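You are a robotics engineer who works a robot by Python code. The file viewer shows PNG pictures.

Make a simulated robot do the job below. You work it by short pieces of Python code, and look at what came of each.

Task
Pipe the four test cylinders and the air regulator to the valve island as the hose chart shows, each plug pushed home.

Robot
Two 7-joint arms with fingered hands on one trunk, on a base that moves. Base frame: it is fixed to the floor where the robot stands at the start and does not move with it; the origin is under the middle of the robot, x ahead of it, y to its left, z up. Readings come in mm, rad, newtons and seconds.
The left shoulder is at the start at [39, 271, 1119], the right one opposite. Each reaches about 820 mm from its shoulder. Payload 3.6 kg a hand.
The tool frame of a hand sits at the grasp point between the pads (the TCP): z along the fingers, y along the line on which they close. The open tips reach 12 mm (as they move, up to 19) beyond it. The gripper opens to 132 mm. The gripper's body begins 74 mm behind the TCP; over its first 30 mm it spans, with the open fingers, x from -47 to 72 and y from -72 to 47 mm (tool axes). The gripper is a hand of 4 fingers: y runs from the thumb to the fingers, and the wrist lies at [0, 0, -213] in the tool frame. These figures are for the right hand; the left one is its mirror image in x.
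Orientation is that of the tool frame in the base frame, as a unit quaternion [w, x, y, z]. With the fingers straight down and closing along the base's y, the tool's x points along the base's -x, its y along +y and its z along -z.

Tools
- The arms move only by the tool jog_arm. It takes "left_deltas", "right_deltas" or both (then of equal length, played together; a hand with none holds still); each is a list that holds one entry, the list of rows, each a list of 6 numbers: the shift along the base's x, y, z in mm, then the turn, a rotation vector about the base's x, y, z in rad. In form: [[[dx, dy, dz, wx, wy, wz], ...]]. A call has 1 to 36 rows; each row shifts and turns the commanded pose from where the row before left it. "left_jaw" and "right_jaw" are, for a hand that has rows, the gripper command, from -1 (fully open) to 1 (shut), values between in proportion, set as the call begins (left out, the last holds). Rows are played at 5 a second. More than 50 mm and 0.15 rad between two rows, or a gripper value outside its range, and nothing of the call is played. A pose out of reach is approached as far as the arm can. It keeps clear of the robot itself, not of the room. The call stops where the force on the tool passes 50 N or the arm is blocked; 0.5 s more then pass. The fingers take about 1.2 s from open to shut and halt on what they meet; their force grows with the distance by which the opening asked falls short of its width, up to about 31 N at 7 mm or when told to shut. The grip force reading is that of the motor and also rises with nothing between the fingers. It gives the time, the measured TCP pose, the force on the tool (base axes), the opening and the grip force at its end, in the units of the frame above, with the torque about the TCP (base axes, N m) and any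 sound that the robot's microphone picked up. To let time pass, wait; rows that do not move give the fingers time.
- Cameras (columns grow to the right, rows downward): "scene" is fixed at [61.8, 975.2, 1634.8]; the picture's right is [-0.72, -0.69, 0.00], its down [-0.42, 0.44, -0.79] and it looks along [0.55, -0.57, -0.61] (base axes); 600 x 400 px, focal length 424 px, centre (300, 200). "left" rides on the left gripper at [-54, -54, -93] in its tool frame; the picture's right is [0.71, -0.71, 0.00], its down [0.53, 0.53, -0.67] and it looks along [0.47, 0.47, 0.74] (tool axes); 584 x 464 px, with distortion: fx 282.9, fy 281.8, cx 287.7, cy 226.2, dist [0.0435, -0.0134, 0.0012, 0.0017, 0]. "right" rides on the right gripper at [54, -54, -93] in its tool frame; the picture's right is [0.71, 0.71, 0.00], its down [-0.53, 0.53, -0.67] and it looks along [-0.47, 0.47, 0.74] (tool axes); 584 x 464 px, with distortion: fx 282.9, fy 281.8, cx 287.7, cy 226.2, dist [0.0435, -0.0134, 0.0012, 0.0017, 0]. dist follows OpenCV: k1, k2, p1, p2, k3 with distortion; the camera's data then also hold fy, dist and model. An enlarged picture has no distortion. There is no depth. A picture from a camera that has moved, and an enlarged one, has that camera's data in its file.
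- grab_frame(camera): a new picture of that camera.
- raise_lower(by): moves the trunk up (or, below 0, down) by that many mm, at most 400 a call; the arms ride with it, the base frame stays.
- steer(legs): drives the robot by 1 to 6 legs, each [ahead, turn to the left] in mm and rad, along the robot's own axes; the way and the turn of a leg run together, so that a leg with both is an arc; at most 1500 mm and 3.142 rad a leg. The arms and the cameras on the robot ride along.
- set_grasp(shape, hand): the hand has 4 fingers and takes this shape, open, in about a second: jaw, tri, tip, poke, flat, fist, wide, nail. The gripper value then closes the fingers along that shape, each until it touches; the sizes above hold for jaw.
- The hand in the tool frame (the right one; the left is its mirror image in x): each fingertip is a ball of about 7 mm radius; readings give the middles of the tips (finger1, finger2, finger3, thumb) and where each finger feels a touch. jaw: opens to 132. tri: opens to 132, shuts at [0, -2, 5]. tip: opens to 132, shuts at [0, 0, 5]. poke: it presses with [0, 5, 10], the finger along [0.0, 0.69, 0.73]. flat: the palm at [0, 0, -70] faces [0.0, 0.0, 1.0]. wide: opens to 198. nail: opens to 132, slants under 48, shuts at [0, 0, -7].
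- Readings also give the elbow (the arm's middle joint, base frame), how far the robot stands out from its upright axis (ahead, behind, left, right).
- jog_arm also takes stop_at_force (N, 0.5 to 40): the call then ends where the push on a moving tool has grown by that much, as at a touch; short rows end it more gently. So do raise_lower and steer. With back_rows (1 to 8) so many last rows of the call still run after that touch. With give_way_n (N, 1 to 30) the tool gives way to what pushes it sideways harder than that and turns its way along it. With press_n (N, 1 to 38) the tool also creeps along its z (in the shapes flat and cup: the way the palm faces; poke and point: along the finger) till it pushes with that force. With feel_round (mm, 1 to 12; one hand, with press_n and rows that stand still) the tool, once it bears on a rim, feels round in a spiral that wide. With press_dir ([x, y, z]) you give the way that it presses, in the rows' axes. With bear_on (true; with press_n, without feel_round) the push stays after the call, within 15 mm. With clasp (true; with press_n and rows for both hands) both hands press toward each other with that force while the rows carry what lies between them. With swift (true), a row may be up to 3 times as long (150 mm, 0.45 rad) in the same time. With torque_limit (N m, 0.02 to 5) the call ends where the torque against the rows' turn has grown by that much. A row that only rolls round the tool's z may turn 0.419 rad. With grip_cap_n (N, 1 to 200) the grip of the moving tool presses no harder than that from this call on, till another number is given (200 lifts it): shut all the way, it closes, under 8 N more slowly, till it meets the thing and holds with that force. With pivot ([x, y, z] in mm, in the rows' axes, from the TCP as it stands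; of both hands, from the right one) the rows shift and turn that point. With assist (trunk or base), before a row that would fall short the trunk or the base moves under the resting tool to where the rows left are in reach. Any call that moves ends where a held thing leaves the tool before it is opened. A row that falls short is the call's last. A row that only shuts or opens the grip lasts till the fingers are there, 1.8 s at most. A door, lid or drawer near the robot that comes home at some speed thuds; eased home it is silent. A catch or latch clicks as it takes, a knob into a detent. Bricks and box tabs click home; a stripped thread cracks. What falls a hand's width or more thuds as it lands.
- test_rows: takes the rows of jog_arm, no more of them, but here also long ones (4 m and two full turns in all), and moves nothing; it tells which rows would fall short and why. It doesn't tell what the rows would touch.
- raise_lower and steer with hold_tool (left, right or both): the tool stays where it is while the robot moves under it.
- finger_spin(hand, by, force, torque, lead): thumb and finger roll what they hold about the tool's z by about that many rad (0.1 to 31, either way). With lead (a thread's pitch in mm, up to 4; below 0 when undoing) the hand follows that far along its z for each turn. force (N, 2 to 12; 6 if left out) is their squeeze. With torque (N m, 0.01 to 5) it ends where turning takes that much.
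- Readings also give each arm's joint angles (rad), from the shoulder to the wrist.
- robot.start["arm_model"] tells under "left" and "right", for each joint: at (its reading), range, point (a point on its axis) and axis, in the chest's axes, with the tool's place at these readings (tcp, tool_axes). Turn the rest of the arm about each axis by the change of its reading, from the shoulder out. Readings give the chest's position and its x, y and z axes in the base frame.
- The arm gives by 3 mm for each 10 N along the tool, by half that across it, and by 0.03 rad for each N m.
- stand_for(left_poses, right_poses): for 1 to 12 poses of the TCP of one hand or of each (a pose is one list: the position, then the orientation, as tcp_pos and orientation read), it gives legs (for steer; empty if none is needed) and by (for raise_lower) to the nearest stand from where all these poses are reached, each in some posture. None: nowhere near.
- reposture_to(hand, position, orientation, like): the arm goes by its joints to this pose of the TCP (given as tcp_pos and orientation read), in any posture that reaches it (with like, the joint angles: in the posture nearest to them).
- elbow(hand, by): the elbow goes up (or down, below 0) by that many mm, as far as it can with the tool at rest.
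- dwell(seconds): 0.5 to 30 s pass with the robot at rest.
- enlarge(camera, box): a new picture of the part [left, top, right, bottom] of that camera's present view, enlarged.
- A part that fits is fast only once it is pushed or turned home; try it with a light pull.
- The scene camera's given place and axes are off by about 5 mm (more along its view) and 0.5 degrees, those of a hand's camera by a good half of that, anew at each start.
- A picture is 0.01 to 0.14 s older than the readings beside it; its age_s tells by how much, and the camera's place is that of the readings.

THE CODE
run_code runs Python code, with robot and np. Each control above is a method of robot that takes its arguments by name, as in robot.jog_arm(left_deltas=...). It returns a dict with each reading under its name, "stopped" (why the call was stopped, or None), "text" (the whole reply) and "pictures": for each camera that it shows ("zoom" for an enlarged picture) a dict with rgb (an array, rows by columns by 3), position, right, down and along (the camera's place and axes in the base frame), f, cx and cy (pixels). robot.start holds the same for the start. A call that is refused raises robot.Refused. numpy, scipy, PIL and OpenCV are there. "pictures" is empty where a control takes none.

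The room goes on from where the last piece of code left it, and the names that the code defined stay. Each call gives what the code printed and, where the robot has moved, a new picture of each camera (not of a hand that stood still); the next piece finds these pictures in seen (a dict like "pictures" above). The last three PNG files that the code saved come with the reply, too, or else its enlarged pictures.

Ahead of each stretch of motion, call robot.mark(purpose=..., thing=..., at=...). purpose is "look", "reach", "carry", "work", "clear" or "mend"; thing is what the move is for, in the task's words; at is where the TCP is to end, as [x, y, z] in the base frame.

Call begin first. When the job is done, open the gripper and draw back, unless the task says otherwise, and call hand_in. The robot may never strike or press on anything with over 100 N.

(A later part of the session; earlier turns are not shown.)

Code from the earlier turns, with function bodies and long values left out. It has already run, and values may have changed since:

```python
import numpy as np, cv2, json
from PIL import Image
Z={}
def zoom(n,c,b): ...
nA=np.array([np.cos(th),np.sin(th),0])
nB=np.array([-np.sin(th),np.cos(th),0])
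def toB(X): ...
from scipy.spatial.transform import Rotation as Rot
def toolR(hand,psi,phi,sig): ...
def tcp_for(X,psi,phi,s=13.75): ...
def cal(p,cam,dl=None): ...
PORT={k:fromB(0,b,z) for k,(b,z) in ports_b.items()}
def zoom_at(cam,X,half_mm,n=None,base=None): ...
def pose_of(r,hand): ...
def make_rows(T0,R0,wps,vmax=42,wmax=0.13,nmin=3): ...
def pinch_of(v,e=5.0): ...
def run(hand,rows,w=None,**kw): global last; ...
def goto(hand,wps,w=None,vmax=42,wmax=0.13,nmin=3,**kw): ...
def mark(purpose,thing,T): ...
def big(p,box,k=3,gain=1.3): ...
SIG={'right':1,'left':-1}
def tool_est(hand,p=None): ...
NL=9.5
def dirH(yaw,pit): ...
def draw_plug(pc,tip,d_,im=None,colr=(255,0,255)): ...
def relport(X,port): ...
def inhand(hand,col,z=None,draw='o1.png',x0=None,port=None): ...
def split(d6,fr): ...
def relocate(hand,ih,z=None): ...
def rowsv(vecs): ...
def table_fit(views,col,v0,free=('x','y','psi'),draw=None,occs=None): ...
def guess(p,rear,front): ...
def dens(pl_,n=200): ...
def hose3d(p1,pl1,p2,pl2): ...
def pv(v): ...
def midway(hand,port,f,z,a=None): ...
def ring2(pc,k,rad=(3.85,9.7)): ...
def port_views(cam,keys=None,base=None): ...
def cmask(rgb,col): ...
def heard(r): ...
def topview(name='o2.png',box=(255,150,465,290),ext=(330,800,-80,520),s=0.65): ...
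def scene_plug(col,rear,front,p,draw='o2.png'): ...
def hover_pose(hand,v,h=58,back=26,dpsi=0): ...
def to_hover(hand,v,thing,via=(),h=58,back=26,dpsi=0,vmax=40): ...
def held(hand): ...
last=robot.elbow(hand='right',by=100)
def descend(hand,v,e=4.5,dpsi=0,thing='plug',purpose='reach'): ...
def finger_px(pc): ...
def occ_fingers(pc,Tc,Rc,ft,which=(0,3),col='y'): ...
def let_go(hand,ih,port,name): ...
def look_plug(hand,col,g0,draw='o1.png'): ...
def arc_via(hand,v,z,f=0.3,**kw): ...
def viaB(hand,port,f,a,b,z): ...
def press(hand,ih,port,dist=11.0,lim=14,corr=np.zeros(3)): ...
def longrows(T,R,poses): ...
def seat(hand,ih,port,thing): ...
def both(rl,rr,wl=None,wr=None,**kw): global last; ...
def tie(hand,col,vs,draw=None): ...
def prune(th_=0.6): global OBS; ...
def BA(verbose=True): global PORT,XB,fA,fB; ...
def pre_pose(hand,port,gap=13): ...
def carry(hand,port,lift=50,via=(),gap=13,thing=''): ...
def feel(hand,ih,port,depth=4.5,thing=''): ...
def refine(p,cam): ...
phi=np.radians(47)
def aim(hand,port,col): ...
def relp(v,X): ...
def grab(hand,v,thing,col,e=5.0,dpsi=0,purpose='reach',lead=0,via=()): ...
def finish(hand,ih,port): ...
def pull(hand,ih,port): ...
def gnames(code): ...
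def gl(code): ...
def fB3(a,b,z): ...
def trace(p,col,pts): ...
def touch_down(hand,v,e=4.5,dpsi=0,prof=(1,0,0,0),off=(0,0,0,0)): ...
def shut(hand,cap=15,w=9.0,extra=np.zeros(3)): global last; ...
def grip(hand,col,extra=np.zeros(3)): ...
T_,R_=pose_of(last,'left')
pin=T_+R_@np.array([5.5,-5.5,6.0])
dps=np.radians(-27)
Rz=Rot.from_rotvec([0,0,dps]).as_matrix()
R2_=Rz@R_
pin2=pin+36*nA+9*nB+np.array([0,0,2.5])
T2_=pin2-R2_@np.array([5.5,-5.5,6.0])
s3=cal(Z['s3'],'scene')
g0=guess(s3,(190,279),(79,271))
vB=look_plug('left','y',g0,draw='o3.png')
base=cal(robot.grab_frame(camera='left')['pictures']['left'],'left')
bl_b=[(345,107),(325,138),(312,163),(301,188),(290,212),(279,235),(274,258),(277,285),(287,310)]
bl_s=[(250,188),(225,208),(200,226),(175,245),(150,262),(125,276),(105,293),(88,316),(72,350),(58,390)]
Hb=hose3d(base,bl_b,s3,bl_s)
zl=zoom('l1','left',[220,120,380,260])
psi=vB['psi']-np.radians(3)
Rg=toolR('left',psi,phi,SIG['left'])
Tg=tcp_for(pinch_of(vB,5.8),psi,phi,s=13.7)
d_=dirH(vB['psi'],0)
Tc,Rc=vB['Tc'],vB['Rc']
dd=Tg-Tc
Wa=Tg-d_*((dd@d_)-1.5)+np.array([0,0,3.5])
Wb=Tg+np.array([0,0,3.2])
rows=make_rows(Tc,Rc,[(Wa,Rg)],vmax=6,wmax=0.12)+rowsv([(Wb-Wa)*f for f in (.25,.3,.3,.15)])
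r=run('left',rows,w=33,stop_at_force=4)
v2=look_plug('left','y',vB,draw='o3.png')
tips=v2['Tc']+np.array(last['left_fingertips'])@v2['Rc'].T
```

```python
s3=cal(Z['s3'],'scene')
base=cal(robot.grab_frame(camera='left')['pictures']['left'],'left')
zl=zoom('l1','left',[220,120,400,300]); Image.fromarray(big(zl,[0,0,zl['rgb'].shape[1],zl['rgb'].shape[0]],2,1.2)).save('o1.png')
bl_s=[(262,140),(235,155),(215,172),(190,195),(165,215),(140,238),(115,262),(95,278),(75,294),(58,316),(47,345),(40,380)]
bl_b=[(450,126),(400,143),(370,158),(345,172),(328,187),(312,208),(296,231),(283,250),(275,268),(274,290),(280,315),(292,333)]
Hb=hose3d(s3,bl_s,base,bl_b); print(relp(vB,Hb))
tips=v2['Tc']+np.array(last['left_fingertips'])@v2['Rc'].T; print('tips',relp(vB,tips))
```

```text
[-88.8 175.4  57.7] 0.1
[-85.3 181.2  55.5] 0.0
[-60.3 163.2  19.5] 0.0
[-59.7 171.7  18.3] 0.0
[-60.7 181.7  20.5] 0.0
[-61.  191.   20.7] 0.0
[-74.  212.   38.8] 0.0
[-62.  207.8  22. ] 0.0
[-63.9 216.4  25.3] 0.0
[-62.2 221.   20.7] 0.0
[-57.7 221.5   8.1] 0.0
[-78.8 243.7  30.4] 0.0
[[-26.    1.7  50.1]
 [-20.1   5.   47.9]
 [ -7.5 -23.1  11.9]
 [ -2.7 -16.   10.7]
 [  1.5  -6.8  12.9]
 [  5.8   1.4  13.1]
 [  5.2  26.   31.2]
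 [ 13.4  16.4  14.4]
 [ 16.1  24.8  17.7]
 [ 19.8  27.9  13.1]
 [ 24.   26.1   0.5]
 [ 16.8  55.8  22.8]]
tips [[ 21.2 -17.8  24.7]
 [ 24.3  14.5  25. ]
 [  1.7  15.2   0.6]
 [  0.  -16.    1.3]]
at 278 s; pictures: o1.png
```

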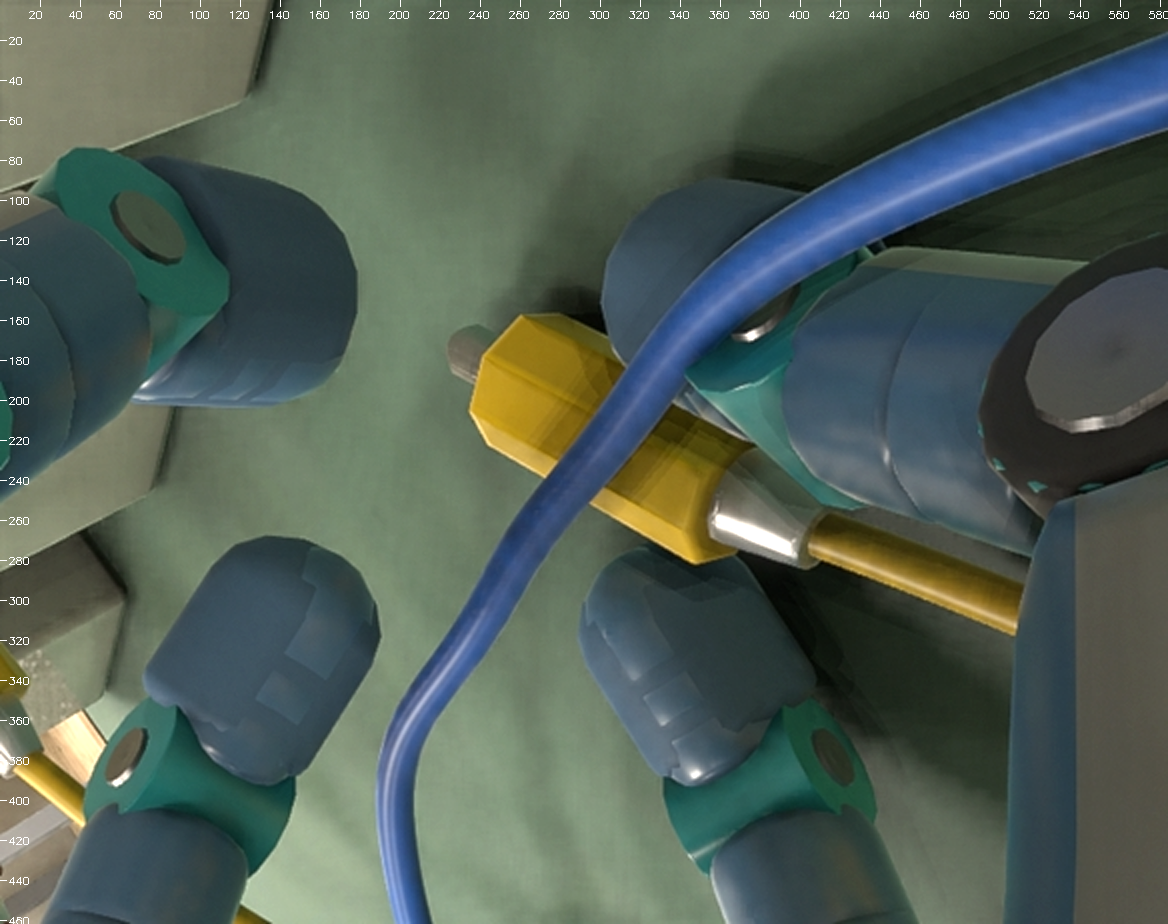

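```python
T_,R_=pose_of(last,'left'); d_=dirH(vB['psi'],0)
mark('mend','blue strand off the fingers',T_-d_*50+[0,0,30])
r=run('left',rowsv([-d_*6+[0,0,1],-d_*12+[0,0,1],-nA*15,-nA*14,-nA*6+[0,0,6],np.array([0,0,14.]),np.array([0,0,12.])+nA*3,np.array([0,0,4.])+nA*3]),w=29); print(r['stopped'],r['left_wrist_force'],toB(r['left_tcp_pos']))
v2=look_plug('left','y',vB,draw='o3.png')
zoom('s3','scene',[235,245,295,285]); Image.fromarray(big(Z['s3'],[0,0,600,400],2,1.1)).save('o2.png')
```

```text
None [0.4, 0.1, 0.1] [-105.9  181.4   64.4]
{'z': 867.6, 'pit': 0.0, 'roll': 19.29, 'x': 648.48, 'y': 547.62, 'psi': 39.21, 'med': 0.04, 'n': 409.0} B [-59.3 190.4   7.6]
at 280 s; pictures: scene, left, o3.png, o2.png
```

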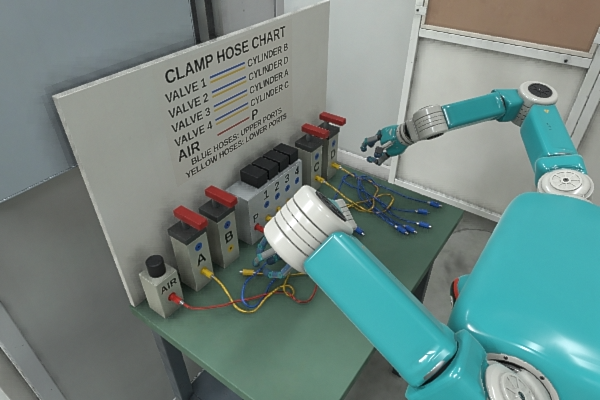

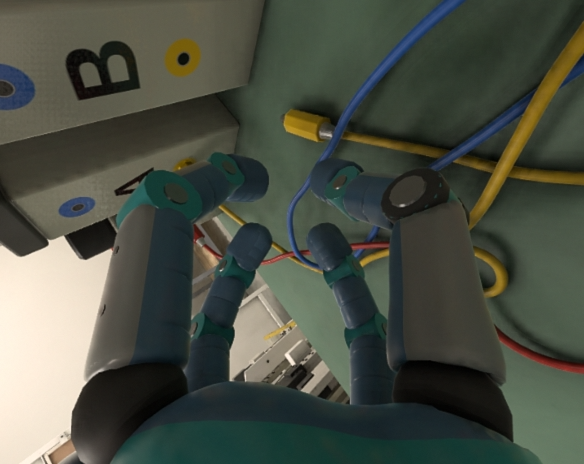

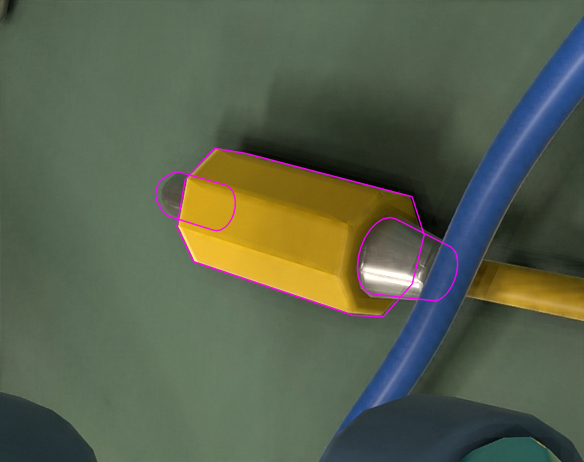

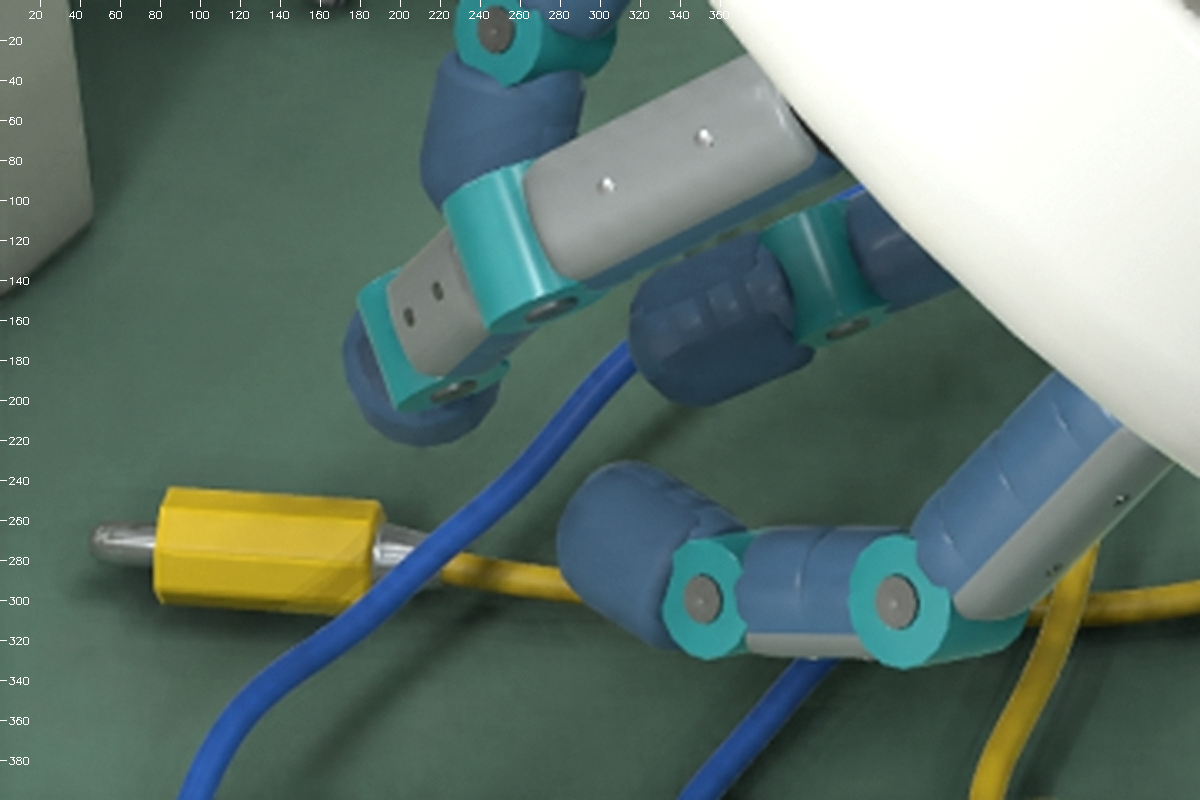

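```python
vB=v2; s3=cal(Z['s3'],'scene'); base=cal(robot.grab_frame(camera='left')['pictures']['left'],'left')
bl_s=[(313,178),(290,200),(262,235),(235,258),(210,280),(185,302),(160,323),(135,343),(115,365),(100,392)]
bl_b=[(400,52),(375,78),(355,103),(341,125),(333,143),(322,163),(308,183),(296,203),(290,220),(292,243)]
Hb=hose3d(s3,bl_s,base,bl_b); print(relp(vB,Hb))
```

```text
[-83.6 153.5  23.7] 0.0
[-88.2 167.   30.3] 0.0
[-108.5  198.3   57.9] 0.0
[-86.9 185.8  25.7] 0.0
[-102.   209.8   48.9] 0.0
[-98.4 214.8  43.6] 0.0
[-93.6 218.6  36.8] 0.0
[-87.9 221.7  29.1] 0.9
[-86.3 227.2  25.5] 1.1
[-89.  235.2  25.5] 0.0
[[-32.3 -18.7  16.1]
 [-29.2  -4.8  22.7]
 [-30.   32.5  50.3]
 [-18.1  10.5  18.1]
 [-18.5  38.9  41.3]
 [-12.8  41.3  36. ]
 [ -6.6  42.   29.2]
 [ -0.2  41.7  21.5]
 [  4.   45.5  17.9]
 [  6.   53.8  17.9]]
at 280 s; pictures: none, as the robot has not moved
```

```python
psi=vB['psi']-np.radians(4); Rg=toolR('left',psi,phi,SIG['left']); Tg=tcp_for(pinch_of(vB,6),psi,phi,s=13.7); d_=dirH(psi,0)
mark('reach','yellow hose plug for cylinder B lower',Tg)
run('left',make_rows(vB['Tc'],vB['Rc'],[(Tg+[0,0,36]+d_*2,Rg),(Tg+[0,0,19]+d_*8,Rg)],vmax=22),w=29)
tz=touch_down('left',vB,6.0,np.radians(-4),prof=(0,.2,.5,.3))
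Te,Re=tool_est('left'); print('tips',relp(vB,Te+np.array(last['left_fingertips'])@Re.T))
zoom('s3','scene',[235,245,295,285]); Image.fromarray(big(Z['s3'],[0,0,600,400],2,1.1)).save('o2.png')
```

```text
stopped in row 8 (left hand): the force on the tool changed by as much as was asked; the commanded pose now lies on the row's line, as far along as the tool got []
down: axial -1.2 lateral 0.4 up 1.7 F [1.1, 0.3, 1.6] touch None rear tips z [868.  868.7]
tips [[ 18.  -16.2  22.8]
 [ 20.7  13.4  21.8]
 [  0.3  15.6   0.4]
 [ -2.3 -14.    1.1]]
at 283 s; pictures: scene, left, o2.png
```

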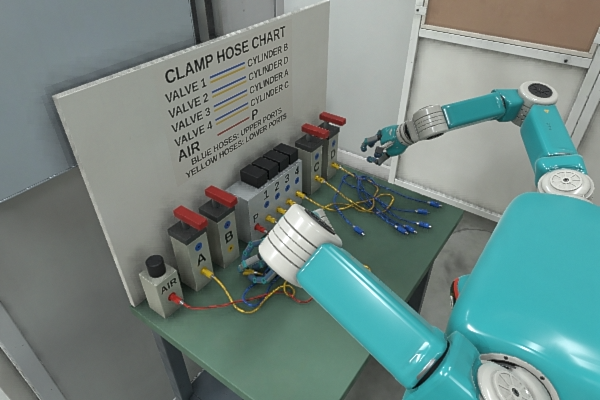

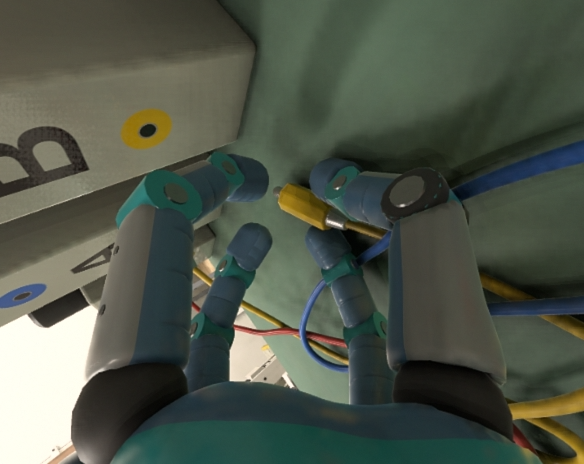

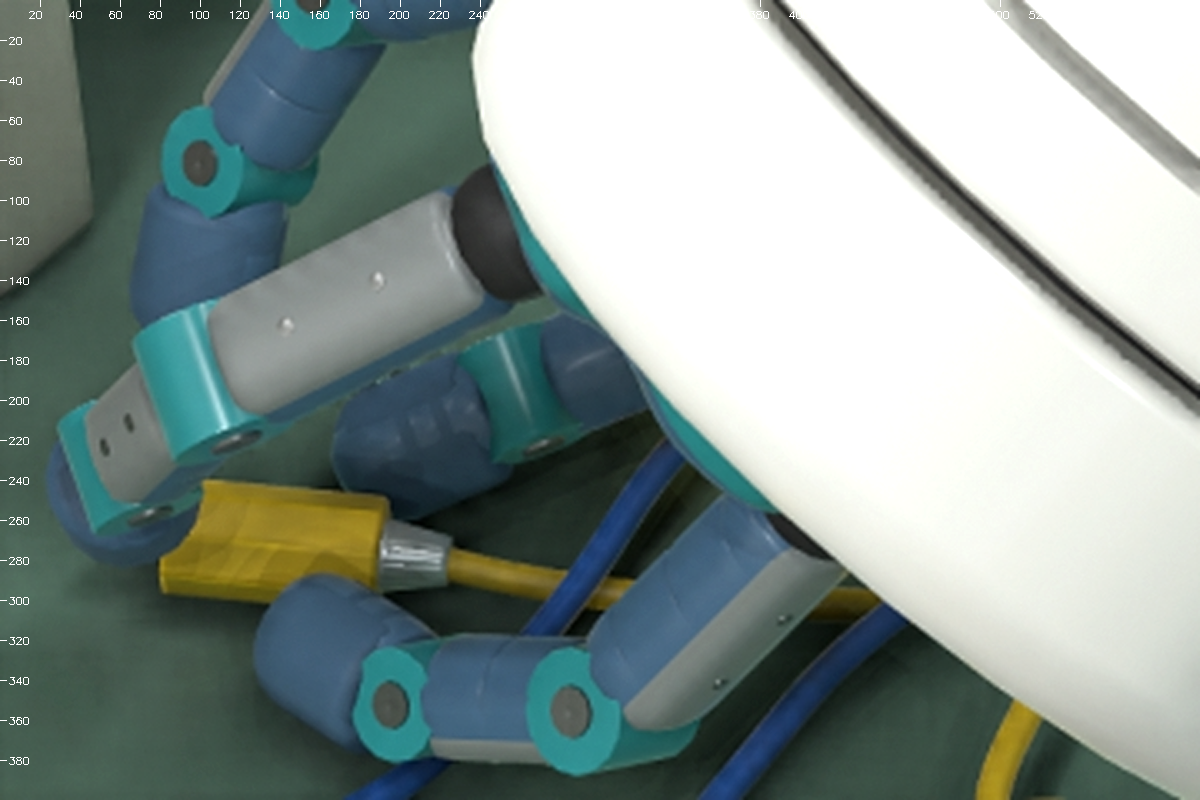

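```python
ok=grip('left','y',extra=d_*1.0); print(ok)
if ok:
    via=[viaB('left','Bl',0.55,-56,186,860+56)]
    r=carry('left','Bl',lift=36,via=via,thing='yellow hose plug to cylinder B lower port')
    if r and held('left'): ih=aim('left','Bl','y')
```

```text
shut: w 14.5 gf 15.5 tips [[-5.2, 0.1, 1.0], [0.3, 5.4, 1.0], [15.3, 0.2, 4.8], [0.0, -12.9, 5.2]] F [-0.4, -1.2, 1.7] [None, None, [12.9, -3.3, 5.4], [3.6, -11.8, 4.6]]
inhand e 3.7 lat -0.0 up -2.7 yaw 5.4 pit 1.9 roll 22 tipH [ 28.1   3.8 -12.3] n 143 med 0.05 rings 0 mid [ -3.1   0.9 -10.7]
True
carried: None [] gf 15.1 tips [[15.3, 0.2, 4.8], [0.9, -12.5, 4.7]] F [-0.5, 0.3, -0.4] q [2.04, 0.667, -2.082, 1.681, -2.114, 0.749, -0.613] elbow [355.1, 715.6, 1232.6] []
left [('Bl', [-0.3, 0.4], 0.6, np.float64(0.99)), ('Bu', [-0.3, 0.4], 0.8, np.float64(0.99))]
inhand e 2.9 lat -0.2 up -3.4 yaw 4.9 pit 4.9 roll 22 tipH [ 28.4   3.9 -11.2] n 143 med 0.07 rings 2 mid [ -3.4   1.4 -10.6]
tip rel port [-12.2   0.8  -0.5]
at 286 s; pictures: scene, left, o3.png, o1.png
```

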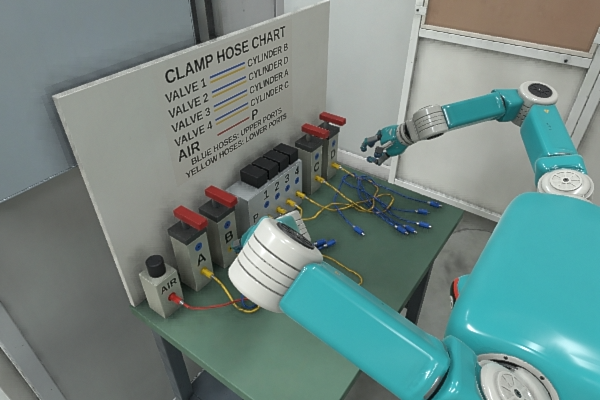

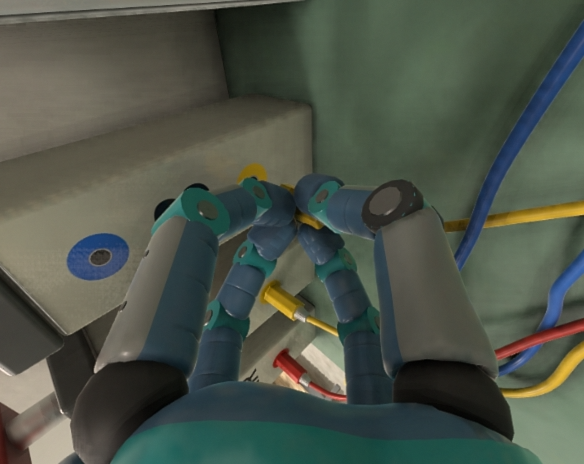

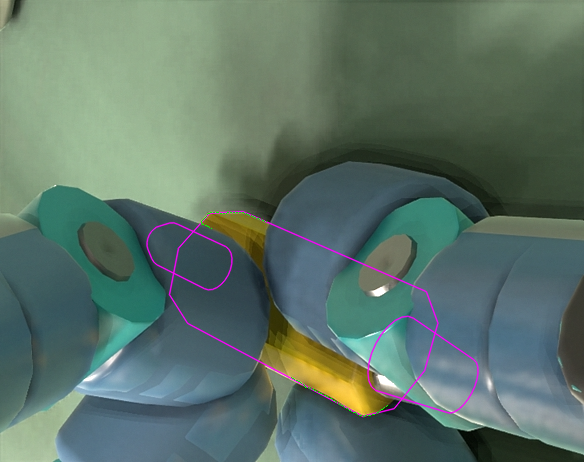

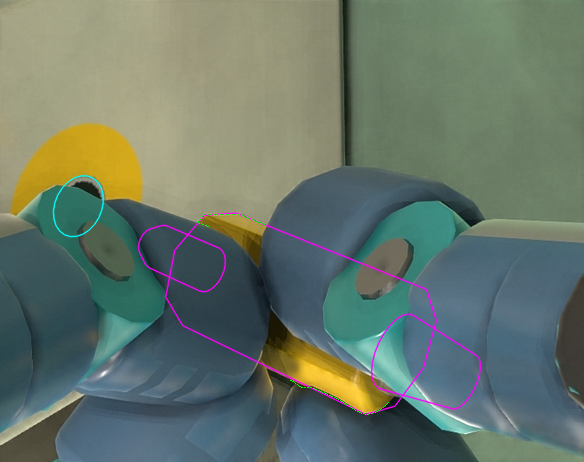

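```python
ih,ok=seat('left',ih,'Bl','yellow hose plug into cylinder B lower port'); print(ok)
zoom('s2','scene',[200,170,400,303]); Image.fromarray(big(Z['s2'],[0,0,600,Z['s2']['rgb'].shape[0]],2,1.1)).save('o2.png')
```

```text
corr [9.9 0.4 2. ] [-0.5  3.1  0.6] angle 3.2
feel: None F [-2.3, 1.3, -1.1] []
left [('Bu', [1.2, -0.9], 0.5, np.float64(1.02))]
tip rel port [ 3.7 -0.3  0.8]
press: None F [-14.6  -1.    0.7] [] gf 15.4 [[15.9, -0.5, 4.9], [-0.3, -10.8, 3.3]]
left []
tip rel port [ 9.7 -0.4  1.2]
no snap
False
at 291 s; pictures: scene, left, o1.png, o2.png
```

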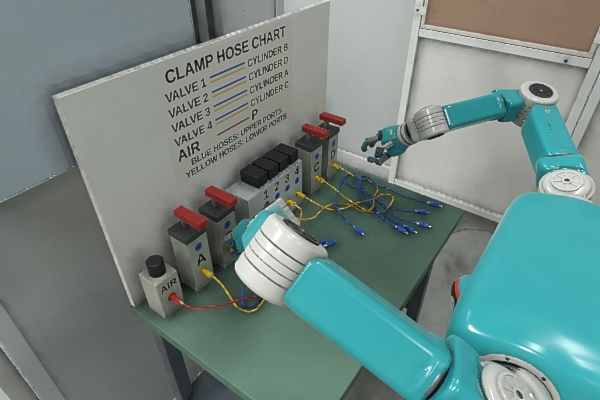

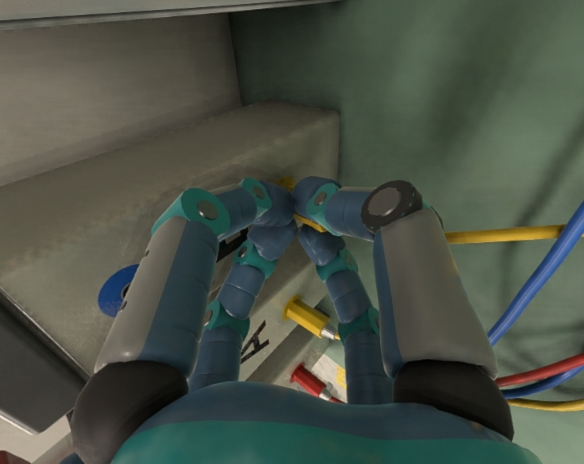

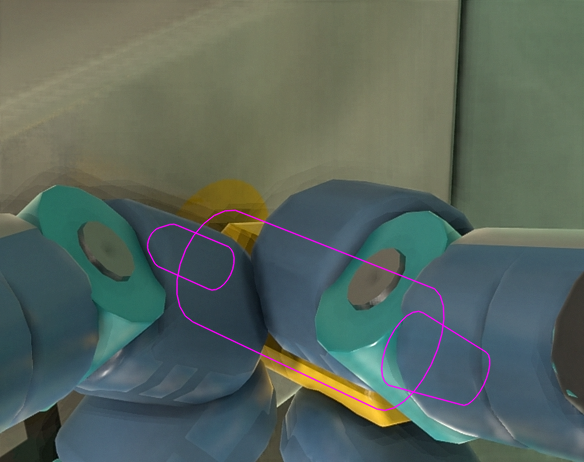

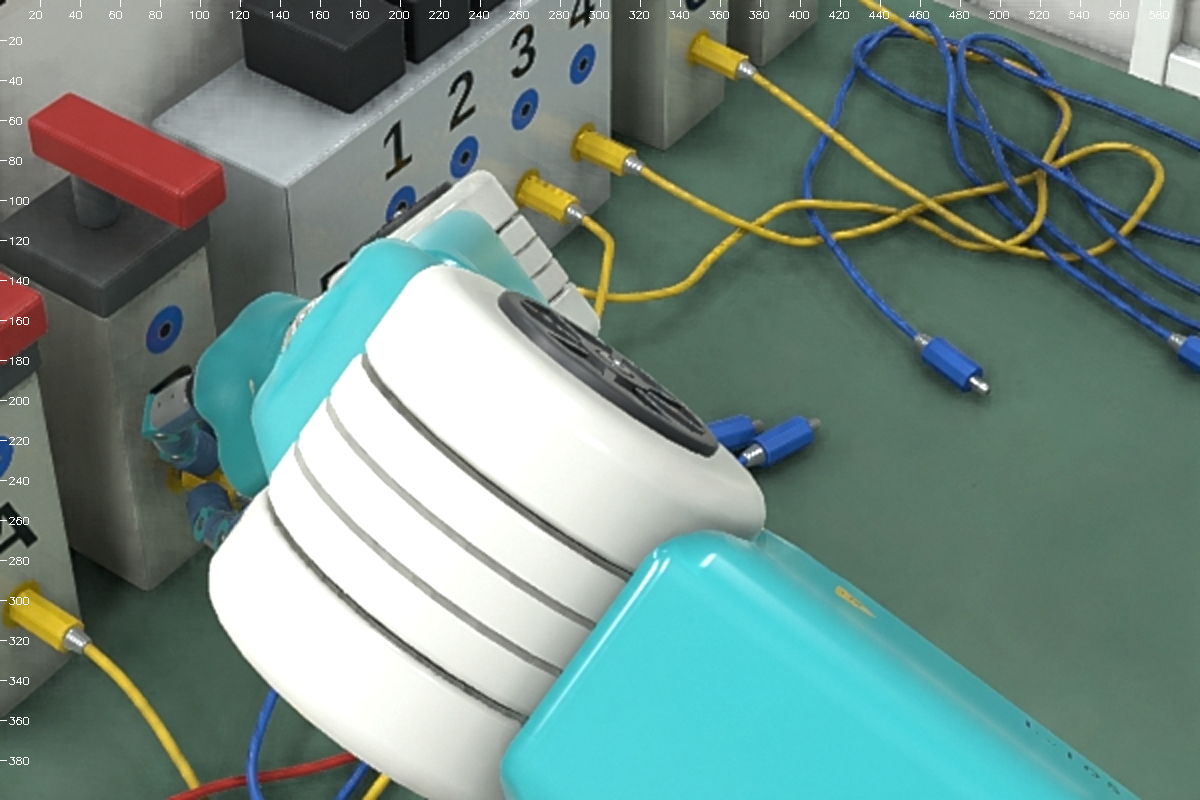

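```python
ih2=inhand('left','y',x0=np.r_[6,0,-3.5,0.08,0.1,0.38],draw='dbg'); print(relport(ih2['tip'],'Bl'))
zs=zoom_at('scene',PORT['Bl']-fA*15,35); pcs=cal(zs,'scene'); im_=draw_plug(pcs,PORT['Bl']+fA*NL,fA); Image.fromarray(np.hstack([np.clip(zs['rgb']*1.4,0,255).astype(np.uint8),im_])).save('o2.png'); print(last['left_touch'],last['left_fingertips'])
```

```text
inhand e 5.7 lat -0.2 up -4.0 yaw -0.7 pit 5.1 roll -17 tipH [ 25.7   0.9 -11.1] n 110 med 0.06 rings 0 mid [-3.5  1.5 -9.8]
[ 6.7 -3.1  1.6]
[None, None, [12.4, -3.0, 6.8], [2.7, -9.6, 5.1]] [[-5.2, 0.1, 1.0], [0.3, 5.4, 1.0], [15.9, -0.5, 4.9], [-0.3, -10.8, 3.3]]
at 291 s; pictures: o1.png, o2.png
```

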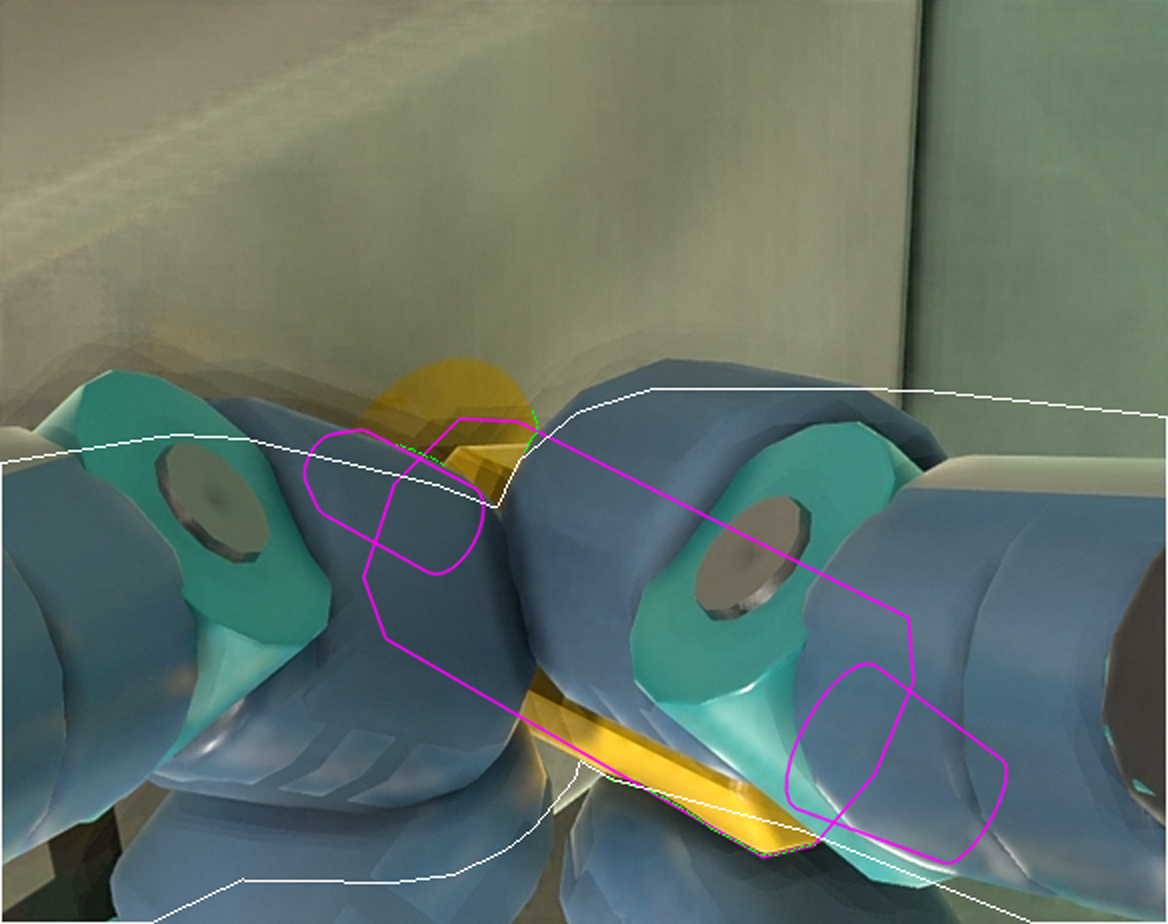

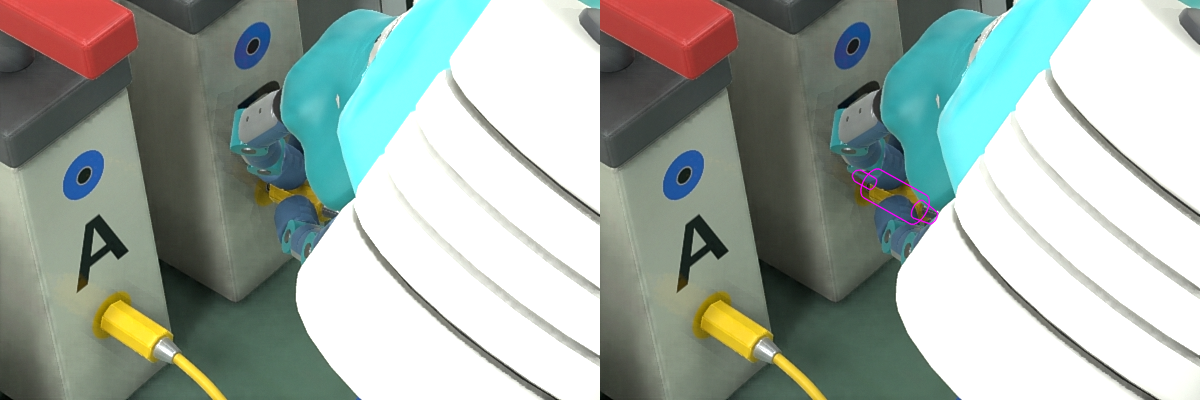

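```python
r=run('left',rowsv([fA*1.1+np.array([0,0,-0.6])+fB*(-0.2)]*2+[fA*1.1]*3),stop_at_force=7,grip_cap_n=20)
print(r['stopped'],r['left_wrist_force'],heard(r),r['left_finger_force'],r['left_fingertips'],r['left_touch'])
ih=relocate('left',ih); print(relport(ih['tip'],'Bl'))
Image.fromarray(draw_plug(ih['pc'],PORT['Bl']+fA*NL,fA)).save('o1.png')
zs=zoom_at('scene',PORT['Bl']-fA*15,25); Image.fromarray(np.clip(zs['rgb']*1.4,0,255).astype(np.uint8)).save('o2.png')
```

```text
stopped in row 5 (left hand): the force on the tool changed by as much as was asked; the commanded pose now lies on the row's line, as far along as the tool got [-6.2, 1.4, 0.6] ['heard: snap'] 19.7 [[-5.2, 0.1, 1.0], [0.0, 3.7, 0.7], [15.9, -0.5, 4.9], [0.2, -11.7, 2.6]] [None, None, [14.6, -2.7, 7.4], [4.1, -10.0, 7.3]]
[12.7  0.6 -1.2]
at 293 s; pictures: scene, left, o1.png, o2.png
```

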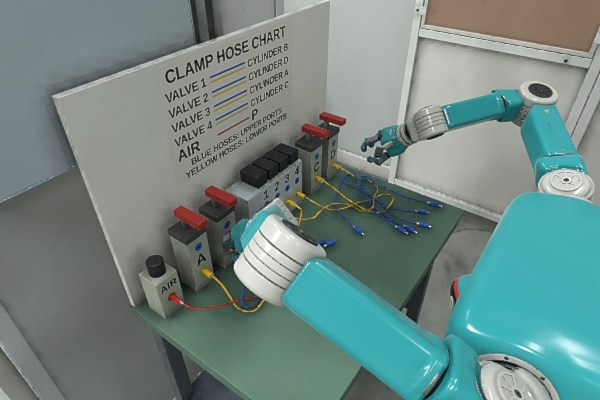

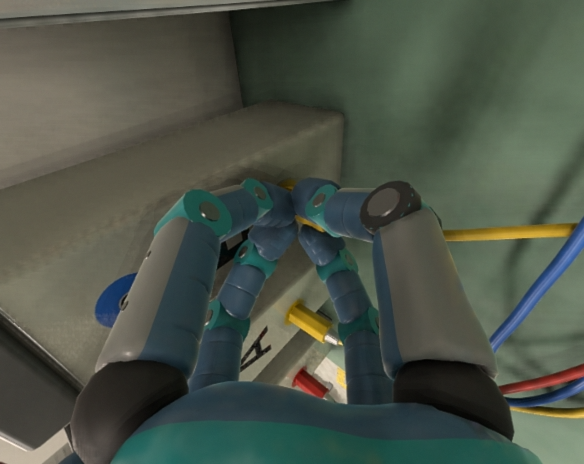

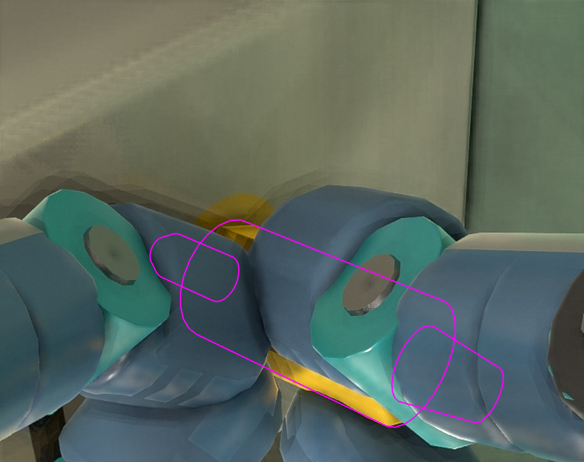

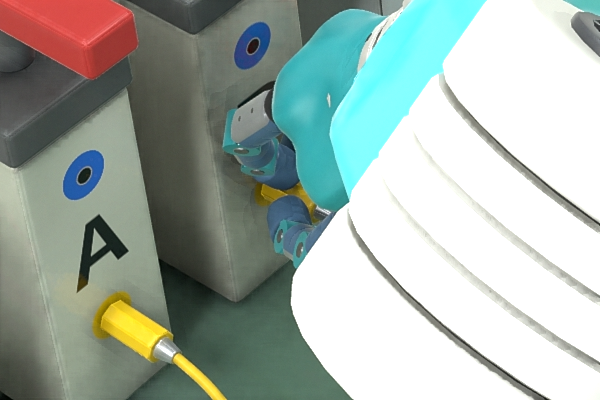

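```python
ih['F']=6.5; ih=pull('left',ih,'Bl')
zoom('s2','scene',[320,155,450,245]); Image.fromarray(big(Z['s2'],[0,0,Z['s2']['rgb'].shape[1],Z['s2']['rgb'].shape[0]],2,1.1)).save('o2.png')
zt_=topview('o3.png')
```

```text
left []
pull: F [ 6.4  1.5 -1.4] along 6.6 [] tip rel port [12.2 -0.  -0.2] room 16.2
at 294 s; pictures: scene, o1.png, o2.png, o3.png
```

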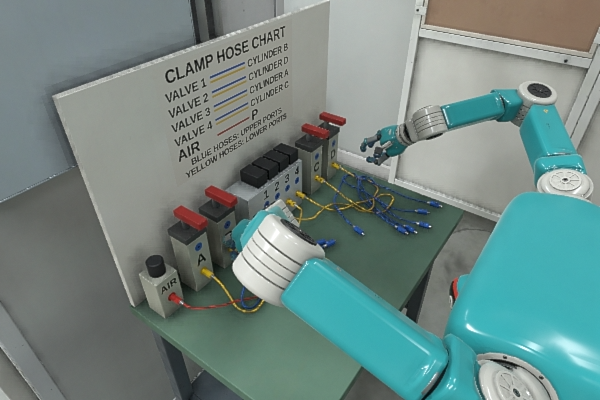

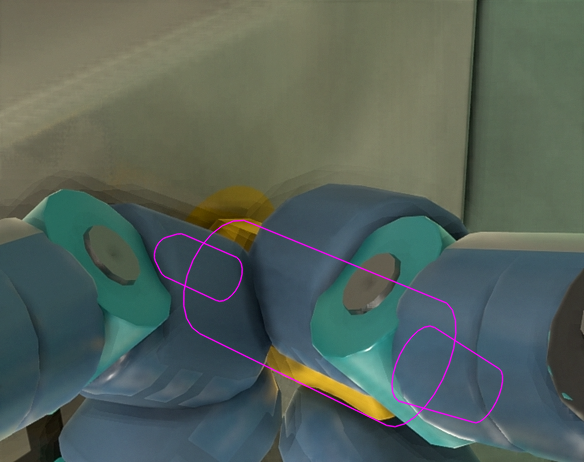

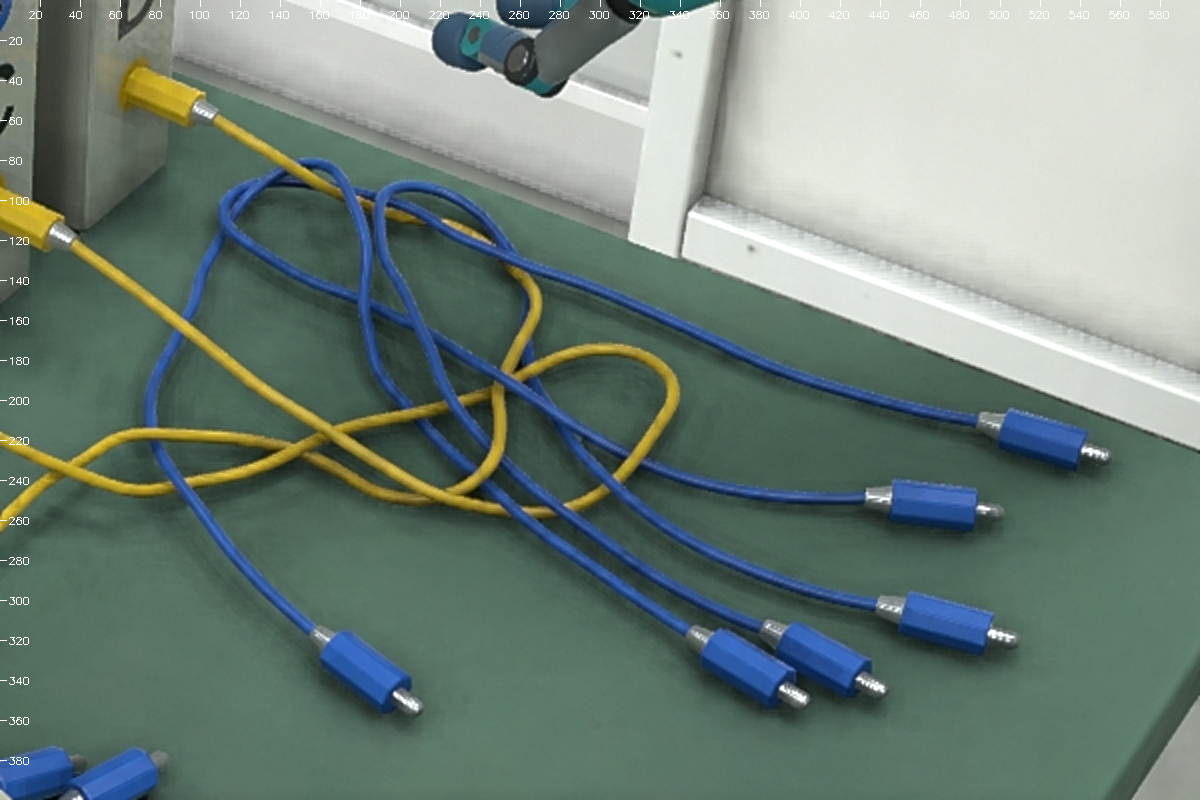

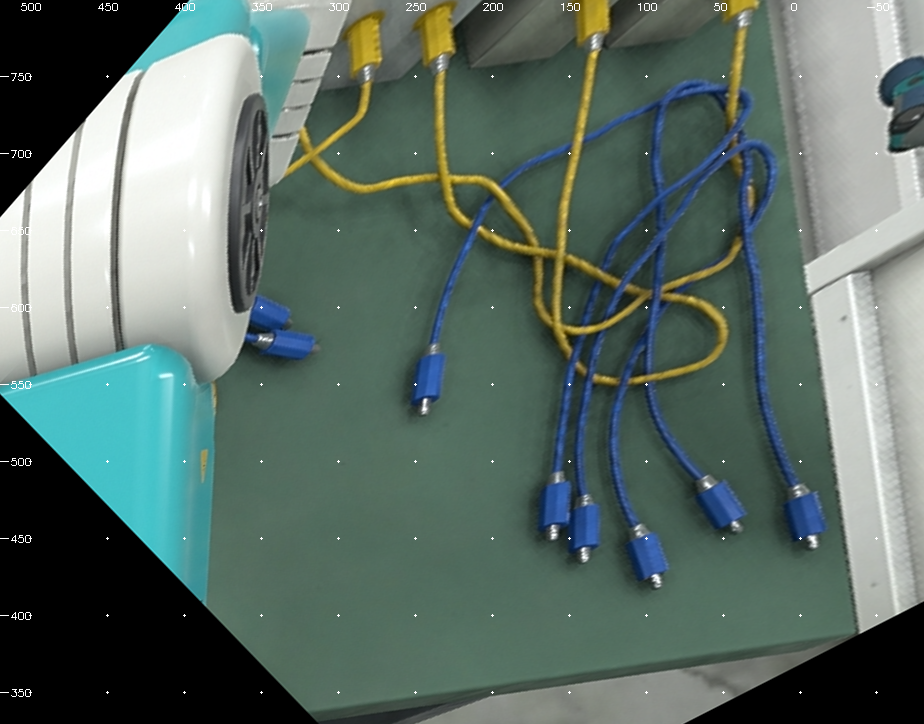

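```python
z_=zoom('r1','right',[190,70,280,175]); a_=big(z_,[0,0,z_['rgb'].shape[1],z_['rgb'].shape[0]],2,1.4); Image.fromarray(a_).save('o1.png')
z_=zoom('r2','right',[0,0,290,300]); a_=big(z_,[0,0,z_['rgb'].shape[1],z_['rgb'].shape[0]],2,1.3); Image.fromarray(a_).save('o2.png')
z_=zoom('s5','scene',[335,166,400,216]); a_=big(z_,[0,0,z_['rgb'].shape[1],z_['rgb'].shape[0]],2,1.2); Image.fromarray(a_).save('o3.png')
```

```text
at 294 s; pictures: o1.png, o2.png, o3.png
```

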